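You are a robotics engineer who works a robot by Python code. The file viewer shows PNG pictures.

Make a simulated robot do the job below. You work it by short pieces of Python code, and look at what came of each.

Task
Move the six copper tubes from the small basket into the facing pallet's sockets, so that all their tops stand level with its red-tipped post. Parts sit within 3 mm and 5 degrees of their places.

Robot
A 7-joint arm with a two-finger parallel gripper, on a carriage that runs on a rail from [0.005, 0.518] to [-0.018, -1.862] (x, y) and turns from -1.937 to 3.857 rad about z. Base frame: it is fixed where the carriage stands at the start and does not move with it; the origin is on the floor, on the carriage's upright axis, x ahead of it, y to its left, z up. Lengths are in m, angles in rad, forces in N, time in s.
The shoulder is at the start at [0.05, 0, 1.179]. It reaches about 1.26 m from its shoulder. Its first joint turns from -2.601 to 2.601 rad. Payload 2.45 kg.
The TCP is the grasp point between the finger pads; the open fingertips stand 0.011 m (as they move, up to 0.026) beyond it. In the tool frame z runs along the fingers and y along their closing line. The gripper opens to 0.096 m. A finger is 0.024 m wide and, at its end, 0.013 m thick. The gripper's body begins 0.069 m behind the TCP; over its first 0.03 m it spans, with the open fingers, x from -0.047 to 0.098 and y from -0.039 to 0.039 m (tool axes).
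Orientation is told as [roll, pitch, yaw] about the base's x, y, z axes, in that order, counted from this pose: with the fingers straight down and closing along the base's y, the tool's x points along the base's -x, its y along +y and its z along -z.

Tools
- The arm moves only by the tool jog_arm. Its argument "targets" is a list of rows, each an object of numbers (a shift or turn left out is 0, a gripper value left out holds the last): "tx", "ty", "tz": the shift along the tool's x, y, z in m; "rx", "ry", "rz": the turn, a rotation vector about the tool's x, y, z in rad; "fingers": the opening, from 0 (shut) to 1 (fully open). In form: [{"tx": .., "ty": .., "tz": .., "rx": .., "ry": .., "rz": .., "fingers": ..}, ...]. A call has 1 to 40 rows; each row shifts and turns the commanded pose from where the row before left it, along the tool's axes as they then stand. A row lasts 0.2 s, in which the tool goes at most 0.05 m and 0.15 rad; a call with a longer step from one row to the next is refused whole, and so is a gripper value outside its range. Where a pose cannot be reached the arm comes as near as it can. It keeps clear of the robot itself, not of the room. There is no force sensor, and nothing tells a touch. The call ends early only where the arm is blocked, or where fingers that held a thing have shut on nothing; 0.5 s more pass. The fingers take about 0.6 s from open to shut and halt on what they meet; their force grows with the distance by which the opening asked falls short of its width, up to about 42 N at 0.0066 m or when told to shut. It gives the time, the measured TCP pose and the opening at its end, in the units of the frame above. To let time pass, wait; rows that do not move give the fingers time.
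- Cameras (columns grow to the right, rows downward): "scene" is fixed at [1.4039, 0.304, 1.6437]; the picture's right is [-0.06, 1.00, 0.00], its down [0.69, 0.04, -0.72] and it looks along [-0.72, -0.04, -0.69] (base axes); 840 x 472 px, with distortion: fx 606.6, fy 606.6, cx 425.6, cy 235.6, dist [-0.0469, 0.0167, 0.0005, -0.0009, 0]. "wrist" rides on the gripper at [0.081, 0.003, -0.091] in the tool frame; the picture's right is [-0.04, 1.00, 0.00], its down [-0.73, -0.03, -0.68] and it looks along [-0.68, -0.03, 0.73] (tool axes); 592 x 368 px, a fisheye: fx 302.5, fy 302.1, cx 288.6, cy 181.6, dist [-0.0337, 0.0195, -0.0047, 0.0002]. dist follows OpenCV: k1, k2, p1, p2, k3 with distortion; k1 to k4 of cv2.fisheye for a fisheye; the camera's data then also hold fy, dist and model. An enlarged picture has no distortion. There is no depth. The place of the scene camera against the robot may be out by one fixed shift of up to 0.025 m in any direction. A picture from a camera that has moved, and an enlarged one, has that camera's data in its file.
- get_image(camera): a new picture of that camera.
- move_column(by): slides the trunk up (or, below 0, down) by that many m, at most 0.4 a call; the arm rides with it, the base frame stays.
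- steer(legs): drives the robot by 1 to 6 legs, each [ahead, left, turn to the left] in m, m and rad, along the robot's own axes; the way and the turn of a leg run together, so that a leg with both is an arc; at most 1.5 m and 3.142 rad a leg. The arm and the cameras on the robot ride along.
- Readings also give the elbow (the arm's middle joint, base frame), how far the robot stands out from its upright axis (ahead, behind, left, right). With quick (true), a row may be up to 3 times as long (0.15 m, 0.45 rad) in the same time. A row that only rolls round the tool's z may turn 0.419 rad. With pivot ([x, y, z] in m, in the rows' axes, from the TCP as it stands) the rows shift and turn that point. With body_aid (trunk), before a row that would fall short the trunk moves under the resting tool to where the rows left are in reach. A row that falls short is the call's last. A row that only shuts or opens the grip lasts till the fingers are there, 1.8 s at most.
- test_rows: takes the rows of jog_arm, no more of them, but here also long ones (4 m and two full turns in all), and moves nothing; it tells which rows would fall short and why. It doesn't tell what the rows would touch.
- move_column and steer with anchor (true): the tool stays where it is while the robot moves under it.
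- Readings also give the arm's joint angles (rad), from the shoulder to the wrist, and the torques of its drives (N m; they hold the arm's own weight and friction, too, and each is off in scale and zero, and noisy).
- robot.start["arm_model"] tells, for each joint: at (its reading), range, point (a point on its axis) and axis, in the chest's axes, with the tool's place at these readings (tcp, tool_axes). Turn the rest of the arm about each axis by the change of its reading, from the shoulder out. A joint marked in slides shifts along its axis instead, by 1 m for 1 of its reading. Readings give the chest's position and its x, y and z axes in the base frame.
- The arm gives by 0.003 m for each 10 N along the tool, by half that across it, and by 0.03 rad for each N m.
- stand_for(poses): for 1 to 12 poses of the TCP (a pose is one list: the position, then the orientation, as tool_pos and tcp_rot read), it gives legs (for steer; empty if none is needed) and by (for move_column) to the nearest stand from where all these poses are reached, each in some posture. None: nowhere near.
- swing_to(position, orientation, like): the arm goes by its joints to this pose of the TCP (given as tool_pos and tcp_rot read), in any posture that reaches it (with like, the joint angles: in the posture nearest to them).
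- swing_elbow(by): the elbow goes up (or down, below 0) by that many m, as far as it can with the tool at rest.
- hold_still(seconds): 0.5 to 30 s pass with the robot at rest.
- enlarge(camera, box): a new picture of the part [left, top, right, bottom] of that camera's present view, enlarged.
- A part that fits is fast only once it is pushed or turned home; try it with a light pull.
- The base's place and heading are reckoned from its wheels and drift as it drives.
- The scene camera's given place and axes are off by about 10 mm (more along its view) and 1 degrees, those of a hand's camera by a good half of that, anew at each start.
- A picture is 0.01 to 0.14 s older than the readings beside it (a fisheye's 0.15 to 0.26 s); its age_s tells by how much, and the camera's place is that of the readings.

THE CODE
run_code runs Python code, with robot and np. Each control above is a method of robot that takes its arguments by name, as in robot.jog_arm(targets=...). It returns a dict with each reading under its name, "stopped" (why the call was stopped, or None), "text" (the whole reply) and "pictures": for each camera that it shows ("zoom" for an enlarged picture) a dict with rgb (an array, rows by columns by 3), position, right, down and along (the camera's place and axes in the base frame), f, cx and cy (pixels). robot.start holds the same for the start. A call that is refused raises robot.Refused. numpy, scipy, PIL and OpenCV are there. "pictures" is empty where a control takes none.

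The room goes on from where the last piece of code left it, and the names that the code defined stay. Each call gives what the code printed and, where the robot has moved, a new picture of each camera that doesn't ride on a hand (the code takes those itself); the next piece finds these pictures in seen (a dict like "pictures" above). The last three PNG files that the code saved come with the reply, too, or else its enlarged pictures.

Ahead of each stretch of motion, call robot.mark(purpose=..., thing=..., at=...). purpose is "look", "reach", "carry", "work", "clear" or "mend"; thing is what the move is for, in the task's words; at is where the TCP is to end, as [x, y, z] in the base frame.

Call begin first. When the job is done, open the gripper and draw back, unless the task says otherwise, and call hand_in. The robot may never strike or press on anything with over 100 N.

Request:
begin()

```text
The code runs in /workdir/runs/start0.
time: 0.0
tool_pos: [0.7685, -0.1598, 1.1647]
tcp_rot: [0.001, -0.001, 0.002]
width: 0.0962
joint angles: [0.218, 1.84, 0.152, 0.152, 0.0, -1.838, -0.218]
joint torques: [0.49, 26.22, 9.78, 7.94, 0.05, 0.07, -0.03]
elbow: [0.6729, -0.1397, 1.3555]
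trunk travel left (down, up): [-0.684, 0.026]
robot x, y, heading: [0.0039, -0.0014, 0.001]
stands out: [0.815, 0.267, 0.729, 2.073]
chest position: [0.0004, 0.0004, 1.1798]
chest axes: [[1.0, 0.0, 0.0], [0.0, 1.0, 0.0], [0.0, 0.0, 1.0]]
at 0 s; pictures: scene
```

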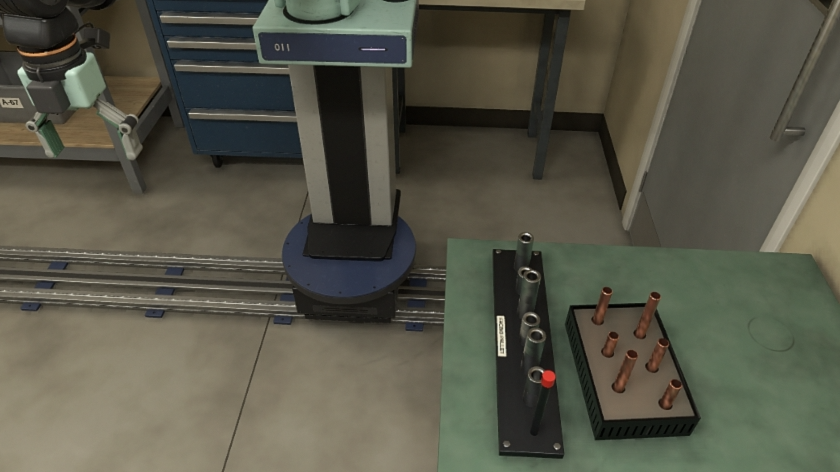

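```python
import json
print({k:v for k,v in robot.start.items() if k!='pictures'})
for k,p in robot.start['pictures'].items():
    print(k,{a:b for a,b in p.items() if a!='rgb'})
from PIL import Image
z=robot.enlarge(camera='scene',box=[460,215,720,470]); 
print({a:b for a,b in z['pictures']['zoom'].items() if a!='rgb'}, z['pictures']['zoom']['rgb'].shape)
Image.fromarray(z['pictures']['zoom']['rgb']).save('z0.png')
w=robot.get_image(camera='wrist')
print({a:b for a,b in w['pictures']['wrist'].items() if a!='rgb'})
Image.fromarray(w['pictures']['wrist']['rgb']).save('w0.png')
```

```text
{'stopped': None, 'text': 'time: 0.0\ntool_pos: [0.7685, -0.1598, 1.1647]\ntcp_rot: [0.001, -0.001, 0.002]\nwidth: 0.0962\njoint angles: [0.218, 1.84, 0.152, 0.152, 0.0, -1.838, -0.218]\njoint torques: [0.49, 26.22, 9.78, 7.94, 0.05, 0.07, -0.03]\nelbow: [0.6729, -0.1397, 1.3555]\ntrunk travel left (down, up): [-0.684, 0.026]\nrobot x, y, heading: [0.0039, -0.0014, 0.001]\nstands out: [0.815, 0.267, 0.729, 2.073]\nchest position: [0.0004, 0.0004, 1.1798]\nchest axes: [[1.0, 0.0, 0.0], [0.0, 1.0, 0.0], [0.0, 0.0, 1.0]]', 'time': 0.0, 'tool_pos': [0.7685, -0.1598, 1.1647], 'tcp_rot': [0.001, -0.001, 0.002], 'width': 0.0962, 'joint angles': [0.218, 1.84, 0.152, 0.152, 0.0, -1.838, -0.218], 'joint torques': [0.49, 26.22, 9.78, 7.94, 0.05, 0.07, -0.03], 'elbow': [0.6729, -0.1397, 1.3555], 'trunk travel left (down, up)': [-0.684, 0.026], 'robot x, y, heading': [0.0039, -0.0014, 0.001], 'stands out': [0.815, 0.267, 0.729, 2.073], 'chest position': [0.0004, 0.0004, 1.1798], 'chest axes': [[1.0, 0.0, 0.0], [0.0, 1.0, 0.0], [0.0, 0.0, 1.0]], 'arm_model': {'at': [0.21869, 1.8387, 0.15149, 0.15149, 0.0, -1.8387, -0.21852], 'range': [[-2.56563, 2.56563], [0.66323, 2.40855], [0.0, 0.29671], [0.0, 0.29671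], [-2.86234, 2.86234], [-2.00713, 2.00713], [-3.00197, 3.00197]], 'point': [[0.05, 0.0, -0.13], [0.05, 0.0, 0.0], [0.5127, -0.1028, 0.1301], [0.6742, -0.1387, 0.1756], [0.6742, -0.1387, 0.1756], [0.7684, -0.1596, 0.202], [0.7684, -0.1596, 0.137]], 'axis': [[0.0, 0.0, -1.0], [-0.2169, -0.9762, 0.0], [0.9414, -0.2092, 0.2647], [0.9414, -0.2092, 0.2647], [0.9414, -0.2092, 0.2647], [-0.2169, -0.9762, 0.0], [0.0, -0.0001, -1.0]], 'slides': [False, False, True, True, False, False, False], 'tcp': [0.7684, -0.1596, -0.0146], 'tool_axes': [[-1.0, 0.0001, 0.0], [0.0001, 1.0, -0.0001], [0.0, -0.0001, -1.0]]}}
scene {'position': array([1.4039, 0.304 , 1.6437]), 'right': array([-0.0591,  0.9983,  0.    ]), 'down': array([ 0.69  ,  0.0409, -0.7226]), 'along': array([-0.7213, -0.0427, -0.6913]), 'f': 606.6, 'cx': 425.6, 'cy': 235.6, 'fy': 606.6, 'dist': array([-0.0469,  0.0167,  0.0005, -0.0009,  0.    ]), 'model': 'radial', 'age_s': 0.047}
wrist {'position': array([ 0.6877, -0.1559,  1.2554]), 'right': array([0.0395, 0.9992, 0.    ]), 'down': array([ 0.7338, -0.029 ,  0.6788]), 'along': array([ 0.6782, -0.0267, -0.7343]), 'f': 302.5, 'cx': 288.6, 'cy': 181.6, 'fy': 302.1, 'dist': array([-0.0337,  0.0195, -0.0047,  0.0002]), 'model': 'fisheye', 'age_s': 0.2}
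{'position': array([1.4039, 0.304 , 1.6437]), 'right': array([-0.0591,  0.9983,  0.    ]), 'down': array([ 0.69  ,  0.0409, -0.7226]), 'along': array([-0.7213, -0.0427, -0.6913]), 'f': 1111.1, 'cx': 114.0, 'cy': 38.1, 'age_s': 0.047} (475, 840, 3)
{'position': array([ 0.6877, -0.1559,  1.2554]), 'right': array([0.0395, 0.9992, 0.    ]), 'down': array([ 0.7338, -0.029 ,  0.6788]), 'along': array([ 0.6782, -0.0267, -0.7343]), 'f': 302.5, 'cx': 288.6, 'cy': 181.6, 'fy': 302.1, 'dist': array([-0.0337,  0.0195, -0.0047,  0.0002]), 'model': 'fisheye', 'age_s': 0.2}
at 0 s; pictures: z0.png, w0.png
```

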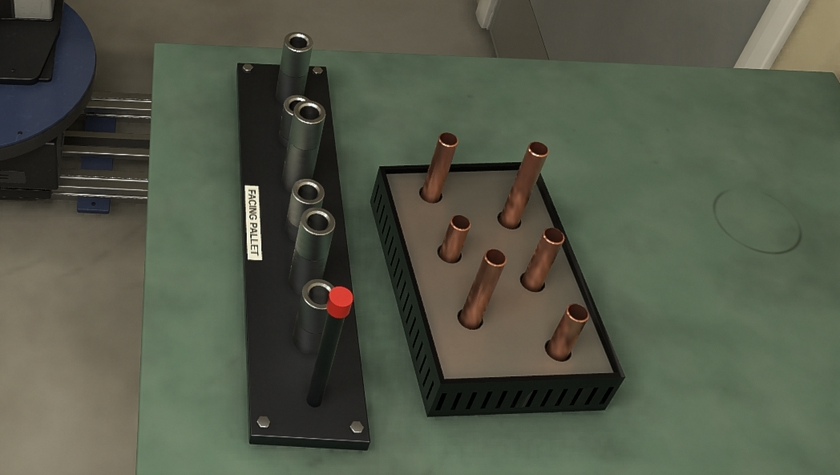

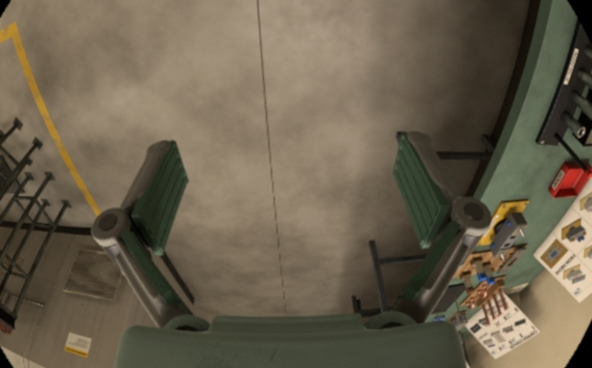

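```python
Z={}
def zoom(name,box,cam='scene'):
    z=robot.enlarge(camera=cam,box=box)['pictures']['zoom']
    Z[name]=z
    Image.fromarray(z['rgb']).save(name+'.png')
    print(name,{a:b for a,b in z.items() if a in('f','cx','cy')}, z['rgb'].shape)
    return z
zoom('za',[480,225,580,330]);zoom('zb',[480,305,580,410]);zoom('zc',[480,360,580,465]);
```

```text
za {'f': 2728.0, 'cx': -51.4, 'cy': 48.0} (475, 840, 3)
zb {'f': 2712.9, 'cx': -49.7, 'cy': -310.6} (475, 840, 3)
zc {'f': 2693.9, 'cx': -47.5, 'cy': -553.6} (475, 840, 3)
at 0 s; pictures: za.png, zb.png, zc.png
```

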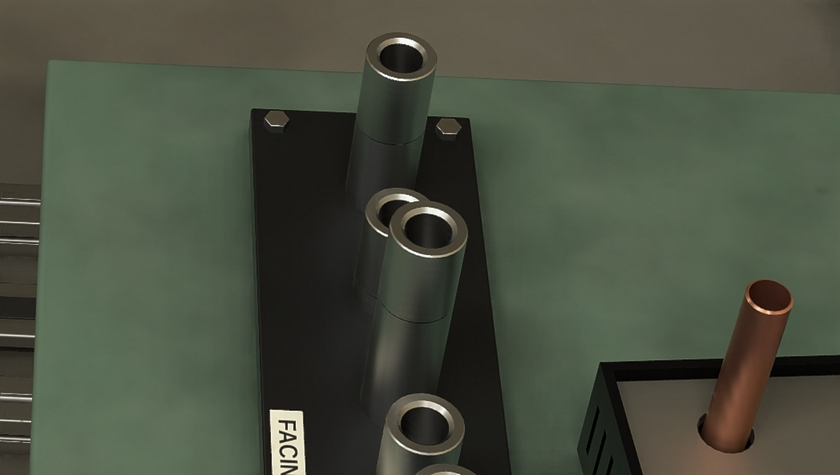

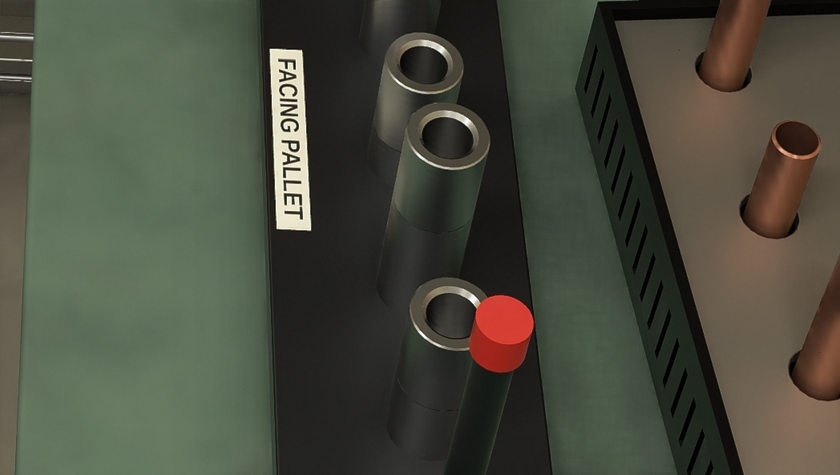

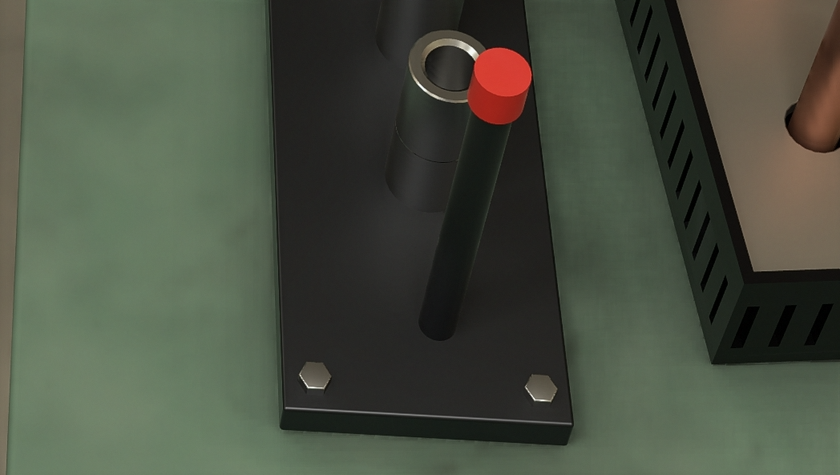

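```python
zoom('zd',[560,280,700,360]);zoom('ze',[570,340,710,420]);zoom('zf',[570,370,710,450]);
```

```text
zd {'f': 3544.8, 'cx': -785.4, 'cy': -260.3} (475, 840, 3)
ze {'f': 3508.6, 'cx': -834.0, 'cy': -606.5} (475, 840, 3)
zf {'f': 3490.8, 'cx': -829.4, 'cy': -777.5} (475, 840, 3)
at 0 s; pictures: zd.png, ze.png, zf.png
```

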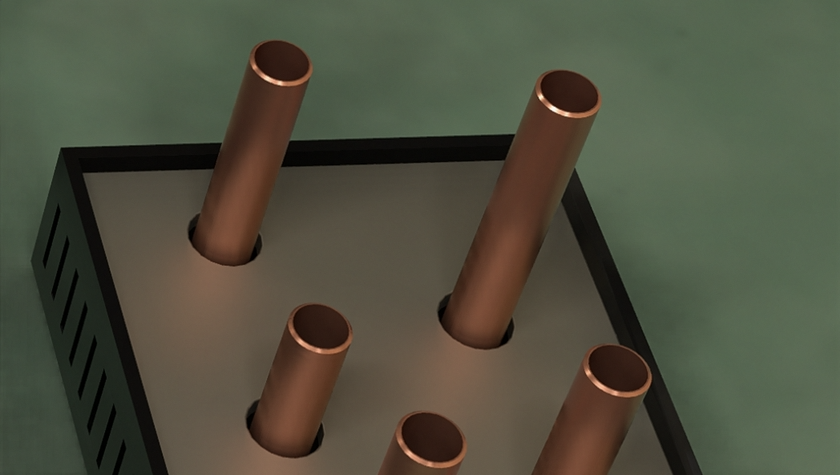

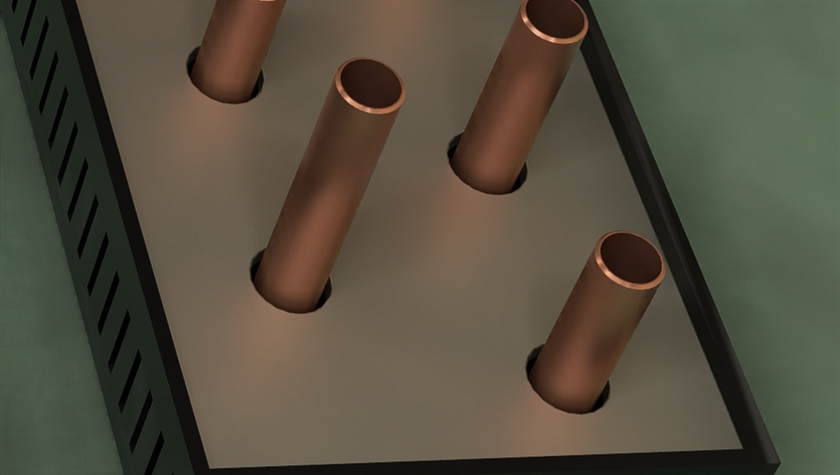

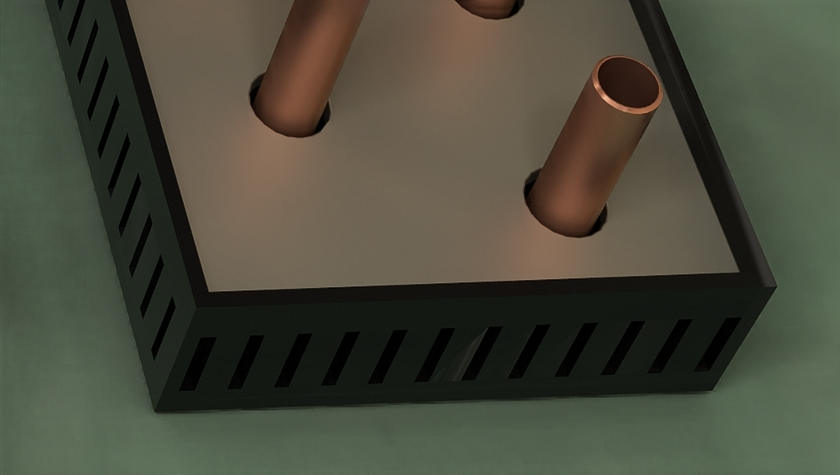

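```python
zoom('wa',[520,10,592,170],'wrist');zoom('wb',[500,130,592,310],'wrist');zoom('wc',[440,190,560,368],'wrist');
print({a:b for a,b in Z['wa'].items() if a!='rgb'})
```

```text
wa {'f': 282.6, 'cx': -14.1, 'cy': 605.7} (592, 592, 3)
wb {'f': 551.4, 'cx': -455.5, 'cy': 156.5} (592, 592, 3)
wc {'f': 531.1, 'cx': -293.0, 'cy': -16.5} (592, 592, 3)
{'position': array([ 0.6877, -0.1559,  1.2554]), 'right': array([0.0395, 0.9992, 0.    ]), 'down': array([ 0.7338, -0.029 ,  0.6788]), 'along': array([ 0.6782, -0.0267, -0.7343]), 'f': 282.6, 'cx': -14.1, 'cy': 605.7, 'age_s': 0.2}
at 0 s; pictures: wa.png, wb.png, wc.png
```

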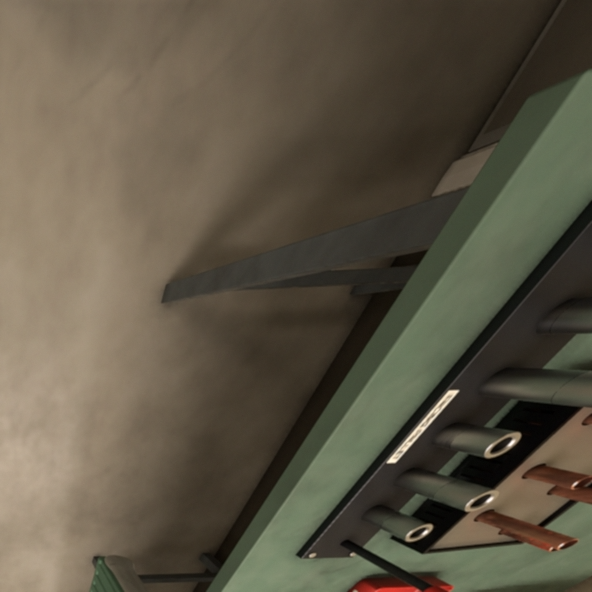

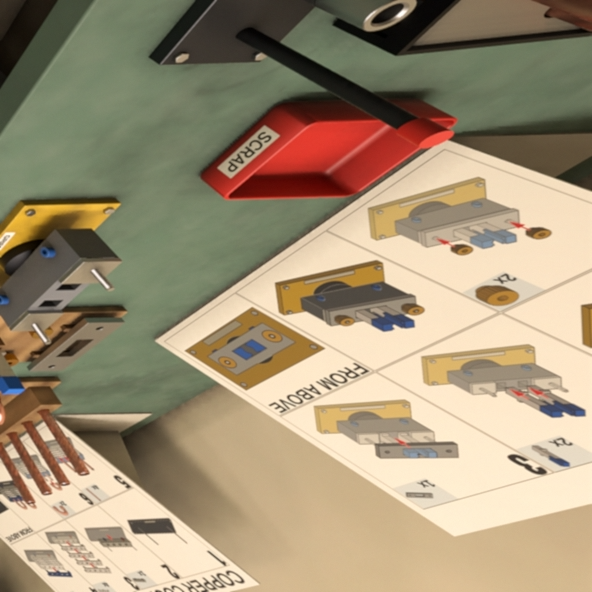

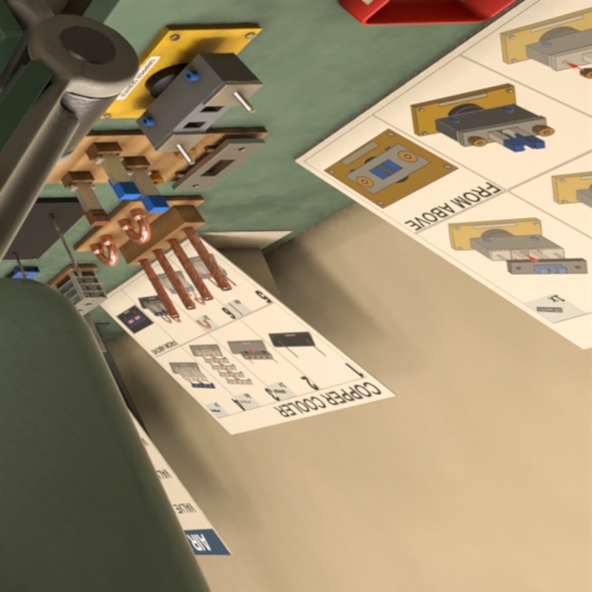

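```python
import cv2
def ray(p,u,v):
    if p.get('model')=='fisheye':
        K=np.array([[p['f'],0,p['cx']],[0,p['fy'],p['cy']],[0,0,1]])
        xy=cv2.fisheye.undistortPoints(np.array([[[u,v]]],float),K,np.array(p['dist']))[0,0]
    elif p.get('model')=='radial':
        K=np.array([[p['f'],0,p['cx']],[0,p['fy'],p['cy']],[0,0,1]])
        xy=cv2.undistortPoints(np.array([[[u,v]]],float),K,np.array(p['dist']))[0,0]
    else:
        xy=((u-p['cx'])/p['f'],(v-p['cy'])/p['f'])
    d=np.array(p['along'])+xy[0]*np.array(p['right'])+xy[1]*np.array(p['down'])
    return np.array(p['position'],float),d/np.linalg.norm(d)
def tri(rs):
    A=np.zeros((3,3));b=np.zeros(3)
    for o,d in rs:
        M=np.eye(3)-np.outer(d,d);A+=M;b+=M@o
    x=np.linalg.solve(A,b)
    return x,[round(float(np.linalg.norm(np.cross(x-o,d))),4) for o,d in rs]
def onz(r,z):
    o,d=r;return o+d*(z-o[2])/d[2]
np.set_printoptions(precision=4,suppress=True,linewidth=160)
print('post top',tri([ray(Z['zc'],503,72),ray(Z['wb'],436,138)]))
print('bolt L',tri([ray(Z['zc'],315,375),ray(Z['wb'],182,58)]))
print('bolt R',tri([ray(Z['zc'],541,387),ray(Z['wb'],260,56)]))
print('s6',tri([ray(Z['zc'],450,65),ray(Z['wb'],389,13)]))
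print('s6',tri([ray(Z['zc'],450,65),ray(Z['wa'],419,532)]))
print('s5',tri([ray(Z['zb'],448,136),ray(Z['wa'],482,500)]))
print('s4',tri([ray(Z['zb'],424,64),ray(Z['wa'],503,444)]))
print('corner',tri([ray(Z['zc'],283,407),ray(Z['wb'],160,64)]))
print('tablecorner',tri([ray(Z['za'],49,60),ray(Z['wa'],592,70)]))
```

```text
post top (array([0.9558, 0.4376, 0.9725]), [0.0003, 0.0003])
bolt L (array([0.9794, 0.3967, 0.8359]), [0.0028, 0.0028])
bolt R (array([0.98  , 0.4674, 0.8349]), [0.0012, 0.0012])
s6 (array([0.9033, 0.4362, 0.8975]), [0.0011, 0.0011])
s6 (array([0.9031, 0.4363, 0.8974]), [0.0013, 0.0013])
s5 (array([0.8494, 0.4362, 0.9182]), [0.0007, 0.0007])
s4 (array([0.796 , 0.4355, 0.8893]), [0.001, 0.001])
corner (array([0.9883, 0.3869, 0.8315]), [0.0031, 0.0031])
tablecorner (array([0.5575, 0.2981, 0.8305]), [0.0022, 0.0022])
at 0 s; pictures: none, as the robot has not moved
```

```python
def onx(r,x):
    o,d=r;return o+d*(x-o[0])/d[0]
sp=[('za',401,56),('za',399,212),('za',428,229),('za',424,424),('zb',448,136),('zc',450,65)]
for i,(n,u,v) in enumerate(sp):
    print('s',i+1,onx(ray(Z[n],u,v),0.9032-0.0536*(5-i)))
tubes={'A':('zd',(281,62),(225,237)),'B':('zd',(568,93),(476,319)),'C':('zd',(320,328),(285,426)),
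 'D':('ze',(554,16),(487,162)),'E':('ze',(370,85),(291,279)),'F':('ze',(630,260),(568,377))}
def vert(n,top,bot,zb):
    b=onz(ray(Z[n],*bot),zb)
    t,e=tri([ray(Z[n],*top),(b,np.array([0,0,1.]))])
    return b,t,e
print('basket corner',vert('zf',(197,308),(156,411),0.82))
print('basket corner',vert('zf',(776,287),(713,389),0.82))
print('pallet corner',vert('zc',(573,423),(569,444),0.82))
print('post',vert('zc',(503,72),(437,323),0.832))
for k,(n,t,b) in tubes.items(): print(k,vert(n,t,b,0.858))
zoom('wd',[560,60,592,140],'wrist');
```

```text
s 1 [0.6352 0.4337 0.9126]
s 2 [0.6888 0.4332 0.8818]
s 3 [0.7424 0.4346 0.9308]
s 4 [0.796  0.4348 0.8883]
s 5 [0.8496 0.4359 0.9176]
s 6 [0.9032 0.4358 0.8956]
basket corner (array([0.9618, 0.5264, 0.82  ]), array([0.9618, 0.5263, 0.871 ]), [0.0, 0.0])
basket corner (array([0.9475, 0.6679, 0.82  ]), array([0.9475, 0.6679, 0.8703]), [0.0, 0.0])
pallet corner (array([0.9922, 0.4766, 0.82  ]), array([0.992 , 0.4762, 0.8334]), [0.0004, 0.0004])
post (array([0.9593, 0.4356, 0.832 ]), array([0.9595, 0.436 , 0.9777]), [0.0004, 0.0004])
A (array([0.7682, 0.5494, 0.858 ]), array([0.7682, 0.5495, 0.9323]), [0.0001, 0.0001])
B (array([0.7928, 0.6139, 0.858 ]), array([0.7928, 0.614 , 0.9528]), [0.0001, 0.0001])
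C (array([0.8315, 0.5561, 0.858 ]), array([0.8315, 0.5561, 0.901 ]), [0.0, 0.0])
D (array([0.856 , 0.6204, 0.858 ]), array([0.856 , 0.6204, 0.9222]), [0.0, 0.0])
E (array([0.8948, 0.5627, 0.858 ]), array([0.8948, 0.5628, 0.9429]), [0.0001, 0.0001])
F (array([0.9191, 0.6272, 0.858 ]), array([0.9192, 0.6273, 0.9113]), [0.0001, 0.0001])
wd {'f': 1103.3, 'cx': -1439.1, 'cy': 813.1} (592, 592, 3)
at 0 s; pictures: wd.png
```

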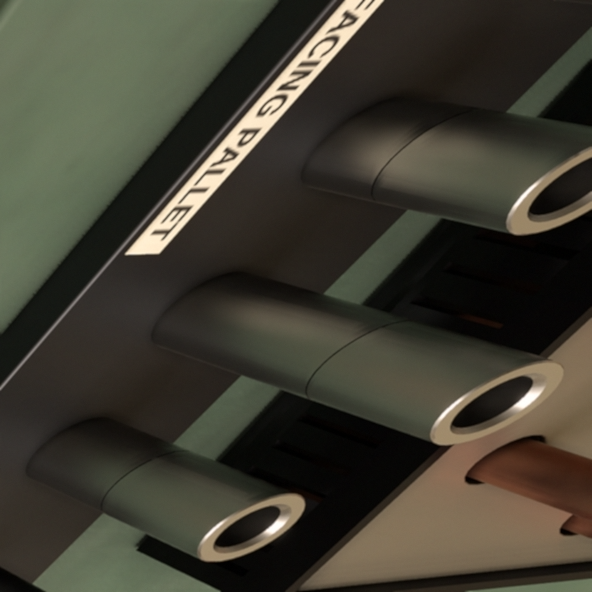

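```python
zoom('f0L',[120,120,220,220],'wrist');zoom('f0R',[365,110,465,210],'wrist');zoom('g0',[0,85,160,175]);
```

```text
f0L {'f': 1443.4, 'cx': 925.9, 'cy': 360.6} (592, 592, 3)
f0R {'f': 1391.9, 'cx': -360.9, 'cy': 414.3} (592, 592, 3)
g0 {'f': 3060.4, 'cx': 2190.3, 'cy': 779.6} (475, 840, 3)
at 0 s; pictures: f0L.png, f0R.png, g0.png
```

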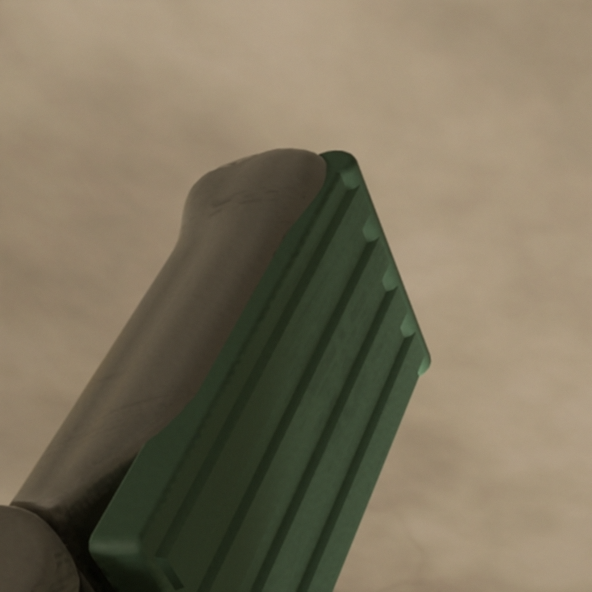

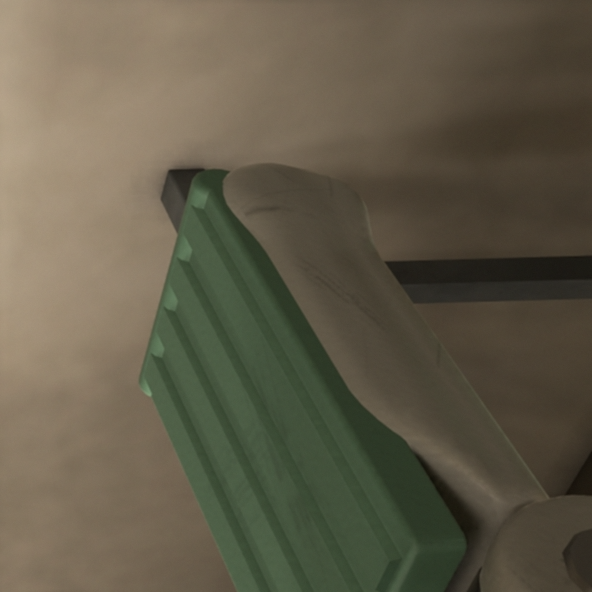

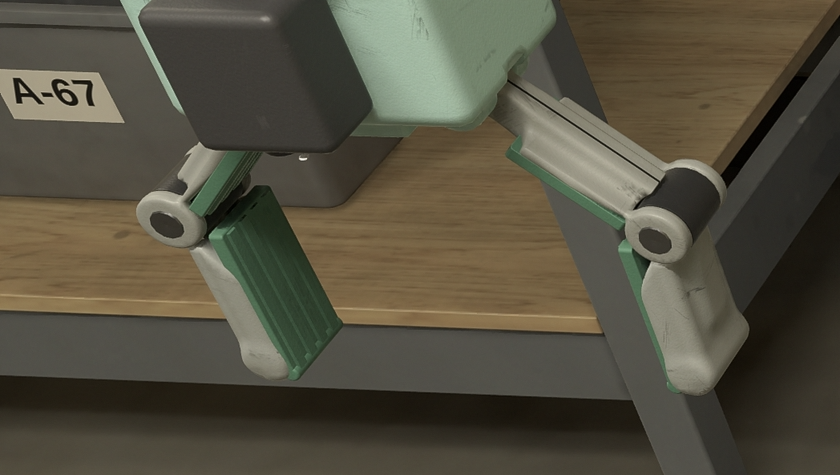

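```python
from scipy.spatial.transform import Rotation as Rot
R0=np.diag([-1.,1,-1])
def Rof(rpy): return Rot.from_euler('xyz',rpy).as_matrix()@R0
def proj(p,X):
    d=np.atleast_2d(X)-np.array(p['position'])
    c=np.stack([d@p['right'],d@p['down'],d@p['along']],1)
    x=c[:,0]/c[:,2];y=c[:,1]/c[:,2]
    if p.get('model')=='fisheye':
        r=np.hypot(x,y);th=np.arctan2(np.hypot(c[:,0],c[:,1]),c[:,2]);k=p['dist']
        s=th*(1+k[0]*th**2+k[1]*th**4+k[2]*th**6+k[3]*th**8)/np.maximum(r,1e-9)
        x=x*s;y=y*s
    elif p.get('model')=='radial':
        k=p['dist'];r2=x*x+y*y;s=1+k[0]*r2+k[1]*r2*r2
        x,y=x*s+2*k[2]*x*y+k[3]*(r2+2*x*x),y*s+k[2]*(r2+2*y*y)+2*k[3]*x*y
    return np.stack([p['f']*x+p['cx'],p.get('fy',p['f'])*y+p['cy']],1)
T0=np.array(robot.start['tool_pos'])
for sy,n in((-1,'f0L'),(1,'f0R')):
    P=np.array([T0+[sx*0.012,sy*0.048,-0.011] for sx in(-1,1)])
    print(n,proj(Z[n],P),'g0',proj(Z['g0'],P))
def rows_lin(pts,p0):
    out=[];p=np.array(p0)
    for q in pts:
        d=R0.T@(np.array(q)-p);out.append(dict(tx=float(d[0]),ty=float(d[1]),tz=float(d[2])));p=np.array(q)
    return out
r=robot.test_rows(targets=rows_lin([[0.793,0.614,1.05],[0.793,0.614,0.94],[0.92,0.627,0.89],[0.92,0.627,1.06],[0.635,0.434,1.09],[0.635,0.434,0.96]],T0))
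print(r['text'])
```

```text
f0L [[347.9378 160.1467]
 [425.4604 366.4959]] g0 [[442.3251 359.6269]
 [399.6216 413.203 ]]
f0R [[181.0089 184.6266]
 [126.0313 391.6907]] g0 [[789.8018 372.1287]
 [754.3429 426.2457]]
would fall short: row 3, 4 (row 3: joint 3, 4 at its end (1 is at the shoulder); short by 0.025 m and 0.0 rad; another posture of the arm reaches the last pose; with body_aid the robot looks for a place from which the rows are in reach)
at 0 s; pictures: scene
```

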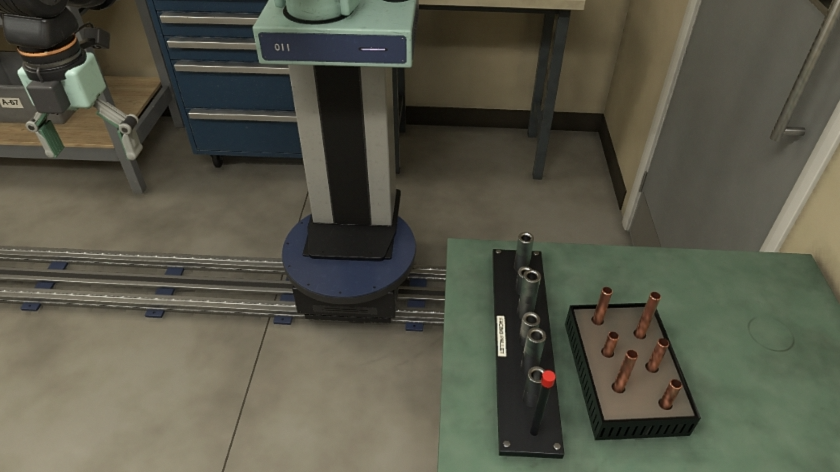

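```python
poses=[[0.93,0.66,0.88,0,0,0],[0.93,0.66,1.08,0,0,0],[0.62,0.44,0.95,0,0,0],[0.62,0.44,1.12,0,0,0],[0.91,0.45,1.1,0,0,0]]
print(robot.stand_for(poses=poses)['text'])
```

```text
legs: [[0.0044, 0.4536, 0.0]]
by: 0.0
at 0 s; pictures: scene
```

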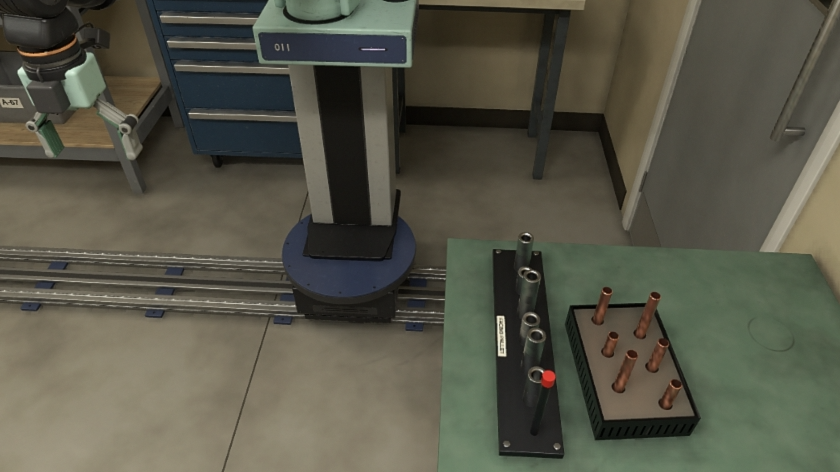

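```python
robot.mark(purpose='reach',thing='copper tubes in the small basket',at=[0.773,0.294,1.165])
r=robot.steer(legs=[[0.0044,0.4536,0.0]]);print(r['text'])
LOG={}
def shot(name):
    w=robot.get_image(camera='wrist');Z[name]=w['pictures']['wrist'];LOG[name]={k:v for k,v in w.items() if k!='pictures'}
    Image.fromarray(Z[name]['rgb']).resize((1184,736),Image.LANCZOS).save(name+'.png');return w
w=shot('w1');print(w['text']);print({a:b for a,b in Z['w1'].items() if a!='rgb'})
last=r
```

```text
time: 3.1
tool_pos: [0.7739, 0.306, 1.1646]
tcp_rot: [-0.001, 0.0, 0.011]
width: 0.0962
joint angles: [0.218, 1.84, 0.152, 0.152, 0.0, -1.84, -0.218]
joint torques: [0.39, 26.29, 10.07, 8.11, 0.07, 0.14, -0.03]
elbow: [0.6787, 0.3304, 1.3554]
trunk travel left (down, up): [-0.684, 0.026]
robot x, y, heading: [0.0023, 0.4575, 0.01]
stands out: [0.815, 0.267, 0.332, 2.532]
chest position: [0.0045, 0.459, 1.1788]
chest axes: [[0.9999, 0.0103, 0.0002], [-0.0103, 0.9999, 0.0], [-0.0002, 0.0, 1.0]]
taken
{'position': array([0.693 , 0.3085, 1.2546]), 'right': array([ 0.0286,  0.9996, -0.0007]), 'down': array([ 0.7345, -0.0206,  0.6783]), 'along': array([ 0.678 , -0.0199, -0.7348]), 'f': 302.5, 'cx': 288.6, 'cy': 181.6, 'fy': 302.1, 'dist': array([-0.0337,  0.0195, -0.0047,  0.0002]), 'model': 'fisheye', 'age_s': 0.187}
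at 3 s; pictures: scene, w1.png
```

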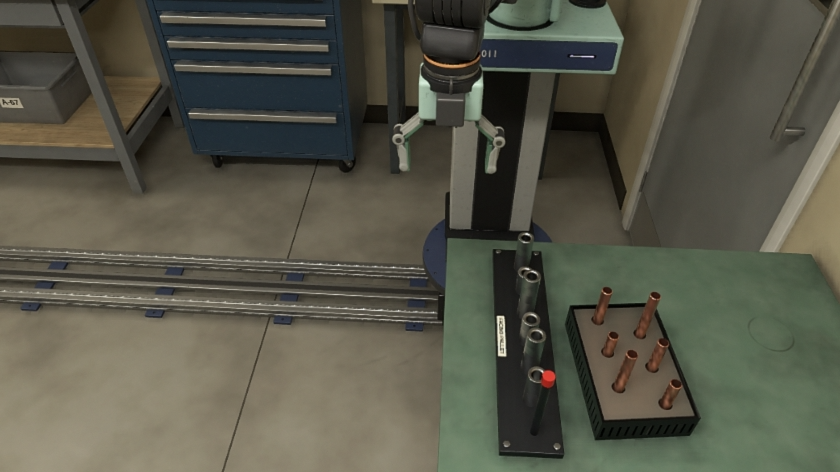

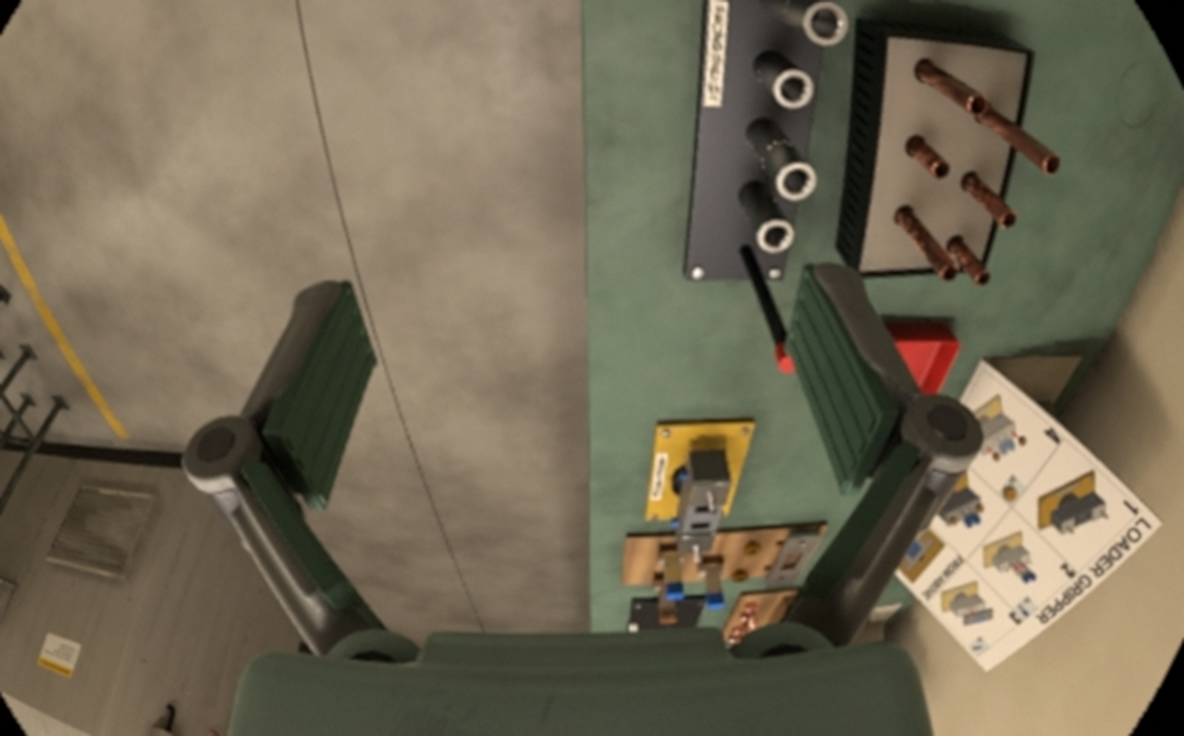

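```python
LOG['p1']={k:v for k,v in last.items() if k!='pictures'}
zoom('p1a',[340,0,440,100],'wrist');zoom('p1b',[330,90,430,190],'wrist');zoom('p1c',[420,20,545,145],'wrist');
for n in('p1a','p1b','p1c'):print({a:b for a,b in Z[n].items() if a!='rgb'})
```

```text
p1a {'f': 1182.0, 'cx': -193.0, 'cy': 923.5} (592, 592, 3)
p1b {'f': 1516.1, 'cx': -209.5, 'cy': 532.5} (592, 592, 3)
p1c {'f': 648.9, 'cx': -304.9, 'cy': 621.2} (592, 592, 3)
{'position': array([0.693 , 0.3085, 1.2546]), 'right': array([ 0.0286,  0.9996, -0.0007]), 'down': array([ 0.7345, -0.0206,  0.6783]), 'along': array([ 0.678 , -0.0199, -0.7348]), 'f': 1182.0, 'cx': -193.0, 'cy': 923.5, 'age_s': 0.187}
{'position': array([0.693 , 0.3085, 1.2546]), 'right': array([ 0.0286,  0.9996, -0.0007]), 'down': array([ 0.7345, -0.0206,  0.6783]), 'along': array([ 0.678 , -0.0199, -0.7348]), 'f': 1516.1, 'cx': -209.5, 'cy': 532.5, 'age_s': 0.187}
{'position': array([0.693 , 0.3085, 1.2546]), 'right': array([ 0.0286,  0.9996, -0.0007]), 'down': array([ 0.7345, -0.0206,  0.6783]), 'along': array([ 0.678 , -0.0199, -0.7348]), 'f': 648.9, 'cx': -304.9, 'cy': 621.2, 'age_s': 0.187}
at 3 s; pictures: p1a.png, p1b.png, p1c.png
```

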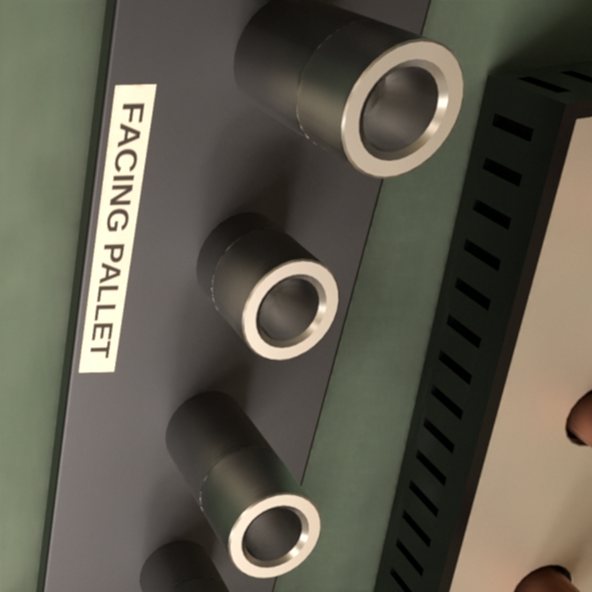

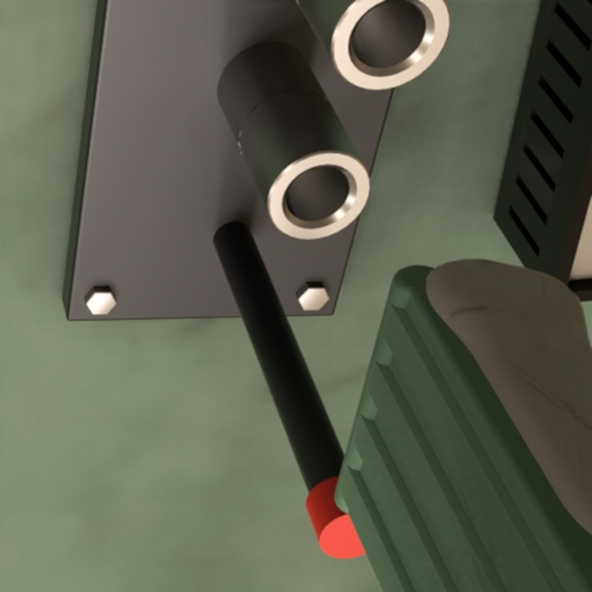

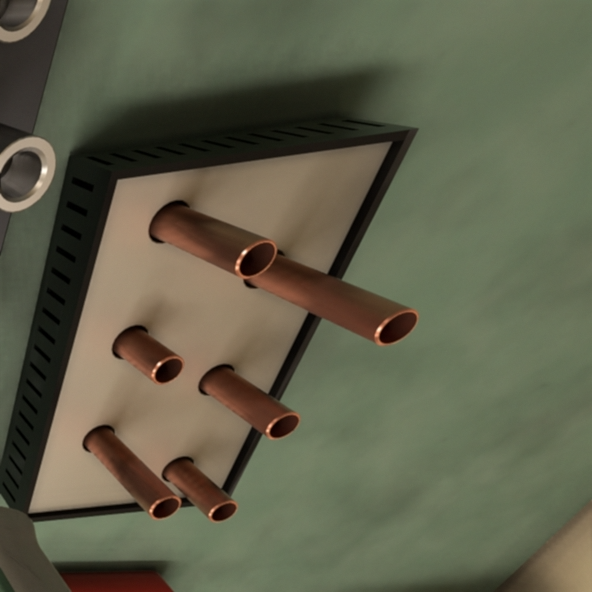

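```python
zoom('g1',[380,105,520,185]);
```

```text
g1 {'f': 3577.9, 'cx': 275.1, 'cy': 773.0} (475, 840, 3)
at 3 s; pictures: g1.png
```

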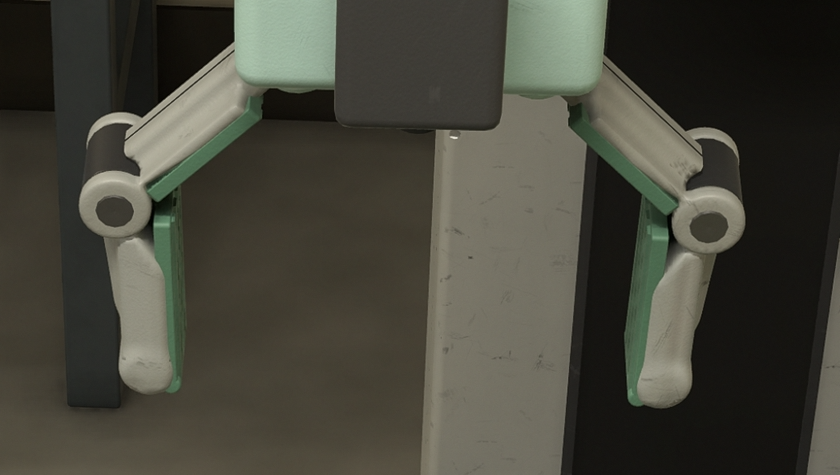

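```python
from scipy.optimize import least_squares
obs=[('s3','za',428,229),('s4','za',424,424),('s5','zb',448,136),('s6','zc',450,65),('bL','zc',315,375),('bR','zc',541,387),('post','zc',503,72),
('s3','p1a',402,110),('s4','p1a',290,311),('s5','p1a',274,536),('s6','p1b',318,196),('bL','p1b',101,302),('bR','p1b',314,298),('post','p1b',346,535),
('A','p1c',255,259),('B','p1c',396,328),('C','p1c',167,370),('D','p1c',282,426),('E','p1c',164,507),('F','p1c',223,511)]
obs+=[(k,n,*t) for k,(n,t,b) in tubes.items()]
names=sorted({o[0] for o in obs})
def corr(p,dt,dr):
    q=dict(p);R=Rot.from_rotvec(dr).as_matrix()
    q['position']=p['position']+dt
    for k in('right','down','along'):q[k]=R@p[k]
    return q
T1=np.array(last['tool_pos']);R1=Rot.from_euler('z',0.0105).as_matrix()
fo=[('g0',T0+[-0.012,-0.048,-0.011],343,324),('g0',T0+[0.012,-0.048,-0.011],298,380),('g1',T1+R1@[0.012,-0.048,-0.011],181,392),('g1',T1+R1@[0.012,0.048,-0.011],627,405)]
X0=np.array([tri([ray(Z[n],u,v) for a,n,u,v in obs if a==k])[0] for k in names])
def res(x):
    X=dict(zip(names,x[6:].reshape(-1,3)));r=[x[:3]/0.015,x[3:6]/0.015]
    for a,n,u,v in obs:
        p=corr(Z[n],x[:3],x[3:6]) if n[0]=='z' else Z[n]
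        r.append((proj(p,X[a])[0]-[u,v])/2)
    for n,P,u,v in fo: r.append((proj(corr(Z[n],x[:3],x[3:6]),P)[0]-[u,v])/(30 if n=='g0' else 6))
    return np.concatenate(r)
s=least_squares(res,np.r_[np.zeros(6),X0.ravel()]);print(s.x[:6],s.cost)
XE=dict(zip(names,s.x[6:].reshape(-1,3)))
for k in names:print(k,XE[k])
print(s.fun)
```

```text
[-0.0066 -0.0031 -0.0165  0.0076 -0.001  -0.0165] 2.695716942920362
A [0.7783 0.5573 0.9303]
B [0.803  0.6202 0.9506]
C [0.8404 0.5629 0.8997]
D [0.865  0.6258 0.9202]
E [0.9024 0.5683 0.9405]
F [0.927  0.6318 0.9094]
bL [0.9829 0.4035 0.83  ]
bR [0.9834 0.4744 0.8298]
post [0.9611 0.4434 0.9694]
s3 [0.7448 0.4464 0.9213]
s4 [0.7993 0.4457 0.881 ]
s5 [0.8536 0.4452 0.9117]
s6 [0.9078 0.4443 0.8922]
[-0.443  -0.21   -1.1009  0.5041 -0.0685 -1.0974  0.0759 -0.0282  0.1437 -0.0438 -0.0428  0.0131  0.4135 -0.1121  0.2568 -0.0364  0.3321 -0.0908 -0.7895
  0.2416 -0.05   -0.005  -0.1191 -0.0097  0.0392  0.0032 -0.3462 -0.0249 -0.2708 -0.01   -0.3485 -0.0252  0.7019  0.0571  0.1686  0.0312 -0.1623 -0.0391
  0.1354  0.0217  0.3453  0.0716  0.279   0.0468 -0.0506 -0.0097 -0.1007  0.0684  0.0941 -0.0823 -0.0642  0.038  -0.1604  0.1215 -0.119   0.0735  0.0197
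 -0.0138  0.0288  0.0509  0.0399  0.0054  0.0487 -0.1067  0.2076 -0.3491]
at 3 s; pictures: none, as the robot has not moved
```

```python
CMD={'p':np.array(last['tool_pos']),'R':Rof([0,0,0.0105]),'f':1.0}
def path(pts,vmax=0.042,acc=0.02,rad=0.03,vend=None):
    pts=[np.array(p,float) for p in pts];dense=[pts[0]]
    for i in range(1,len(pts)-1):
        a,b,c=pts[i-1:i+2];ri=rad[i-1] if hasattr(rad,'__len__') else rad
        la=np.linalg.norm(b-a);lc=np.linalg.norm(c-b)
        p=b+(a-b)/la*min(ri,la*(1 if i==1 else .5));q=b+(c-b)/lc*min(ri,lc*(1 if i==len(pts)-2 else .5))
        for t in np.linspace(0,1,20):dense.append((1-t)**2*p+2*t*(1-t)*b+t*t*q)
    dense.append(pts[-1]);dense=np.array(dense)
    s=np.r_[0,np.cumsum(np.linalg.norm(np.diff(dense,axis=0),axis=1))];L=s[-1]
    n=1
    while True:
        st=np.array([min(vmax,acc*(i+0.7),acc*(n-i-0.3)) for i in range(n)])
        if st.sum()>=L:break
        n+=1
    ss=np.cumsum(st)*L/st.sum()
    return np.stack([np.interp(ss,s,dense[:,k]) for k in range(3)],1)
def go(pts,f=None,R=None,fspan=(0,1),test=False,**kw):
    global last
    P=path([CMD['p']]+list(pts),**kw);n=len(P)
    p=CMD['p'].copy();Rc=CMD['R'].copy();rows=[]
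    rv=np.zeros(3) if R is None else Rot.from_matrix(Rc.T@R).as_rotvec()/n
    for i,q in enumerate(P):
        d=Rc.T@(q-p);row=dict(tx=float(d[0]),ty=float(d[1]),tz=float(d[2]))
        if R is not None: row.update(rx=float(rv[0]),ry=float(rv[1]),rz=float(rv[2]));Rc=Rc@Rot.from_rotvec(rv).as_matrix()
        if f is not None:
            t=np.clip(((i+1)/n-fspan[0])/(fspan[1]-fspan[0]),0,1);row['fingers']=float(CMD['f']+(f-CMD['f'])*t)
        rows.append(row);p=q
    if test: return rows
    r=robot.jog_arm(targets=rows);last=r
    CMD['p']=p;CMD['R']=Rc
    if f is not None:CMD['f']=f
    rep(r,n);return r
def rep(r,n=0):
    print('rows',n,'t',r['time'],'stopped',r['stopped'],'pos',r['tool_pos'],'err',np.array(r['tool_pos'])-CMD['p'],'rot',r['tcp_rot'],'w',r['width'],'tq',r['joint torques'])
def grip(f):
    global last
    r=robot.jog_arm(targets=[dict(fingers=f)]);CMD['f']=f;last=r;rep(r,1);return r
robot.mark(purpose='reach',thing='longest copper tube',at=[0.803,0.620,0.942])
r=go([[0.787,0.455,1.105]],f=0.7)
shot('w2');LOG['p2']={k:v for k,v in last.items() if k!='pictures'};LOG['p2']['cmd']=CMD['p'].copy()
print(r['text']);print({a:b for a,b in Z['w2'].items() if a!='rgb'})
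```

```text
rows 6 t 4.8 stopped None pos [0.787, 0.4557, 1.1047] err [ 0.      0.0007 -0.0003] rot [-0.005, 0.002, 0.009] w 0.0664 tq [0.26, 25.57, 6.83, 5.69, 0.12, 0.17, 0.01]
time: 4.8
tool_pos: [0.787, 0.4557, 1.1047]
tcp_rot: [-0.005, 0.002, 0.009]
width: 0.0664
joint angles: [0.012, 1.765, 0.143, 0.143, -0.005, -1.766, -0.012]
joint torques: [0.26, 25.57, 6.83, 5.69, 0.12, 0.17, 0.01]
elbow: [0.6923, 0.4587, 1.304]
joints allow a turn about the tool's z of: [2.967, -2.967]
trunk travel left (down, up): [-0.684, 0.026]
robot x, y, heading: [0.0023, 0.4578, 0.01]
stands out: [0.83, 0.267, 0.332, 2.533]
chest position: [0.0047, 0.4593, 1.1788]
chest axes: [[0.9999, 0.0102, 0.0], [-0.0102, 0.9999, 0.0], [0.0, 0.0, 1.0]]
{'position': array([0.7069, 0.4596, 1.1962]), 'right': array([ 0.03  ,  0.9995, -0.0056]), 'down': array([ 0.735 , -0.0183,  0.6778]), 'along': array([ 0.6774, -0.0244, -0.7352]), 'f': 302.5, 'cx': 288.6, 'cy': 181.6, 'fy': 302.1, 'dist': array([-0.0337,  0.0195, -0.0047,  0.0002]), 'model': 'fisheye', 'age_s': 0.193}
at 5 s; pictures: scene, w2.png
```

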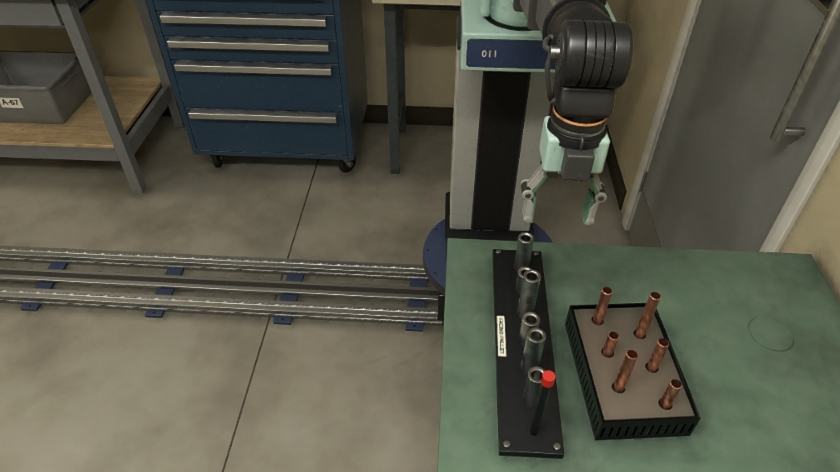

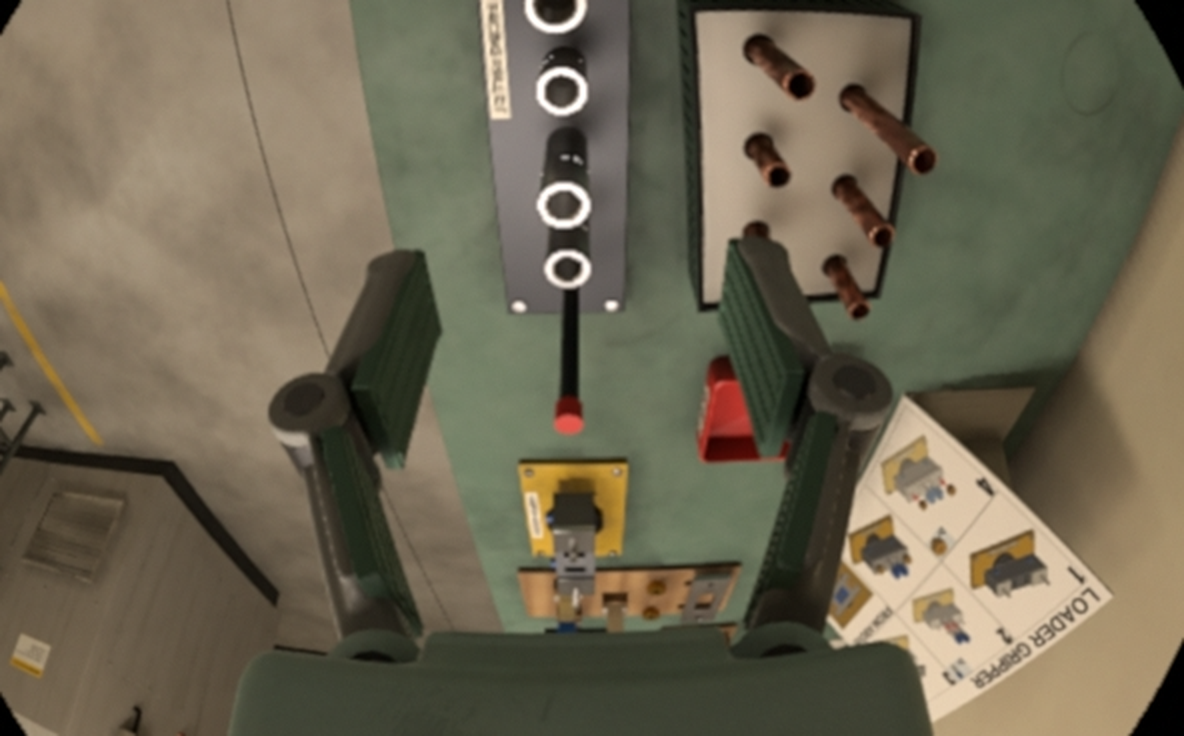

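```python
zoom('g2',[495,165,635,245]);zoom('f2L',[150,110,250,210],'wrist');zoom('f2R',[335,105,435,205],'wrist')
zoom('p2a',[230,0,330,100],'wrist');zoom('p2b',[215,85,355,225],'wrist');zoom('p2c',[335,10,485,165],'wrist');
for n in('p2a','p2c'):print({a:b for a,b in Z[n].items() if a!='rgb'})
```

```text
g2 {'f': 3574.2, 'cx': -405.8, 'cy': 418.8} (475, 840, 3)
f2L {'f': 1558.9, 'cx': 792.4, 'cy': 421.2} (592, 592, 3)
f2R {'f': 1521.3, 'cx': -236.1, 'cy': 448.1} (592, 592, 3)
p2a {'f': 1380.3, 'cx': 342.7, 'cy': 974.8} (592, 592, 3)
p2b {'f': 1205.7, 'cx': 311.7, 'cy': 411.6} (592, 592, 3)
p2c {'f': 789.6, 'cx': -122.6, 'cy': 630.3} (592, 592, 3)
{'position': array([0.7069, 0.4596, 1.1962]), 'right': array([ 0.03  ,  0.9995, -0.0056]), 'down': array([ 0.735 , -0.0183,  0.6778]), 'along': array([ 0.6774, -0.0244, -0.7352]), 'f': 1380.3, 'cx': 342.7, 'cy': 974.8, 'age_s': 0.193}
{'position': array([0.7069, 0.4596, 1.1962]), 'right': array([ 0.03  ,  0.9995, -0.0056]), 'down': array([ 0.735 , -0.0183,  0.6778]), 'along': array([ 0.6774, -0.0244, -0.7352]), 'f': 789.6, 'cx': -122.6, 'cy': 630.3, 'age_s': 0.193}
at 5 s; pictures: p2a.png, p2b.png, p2c.png
```

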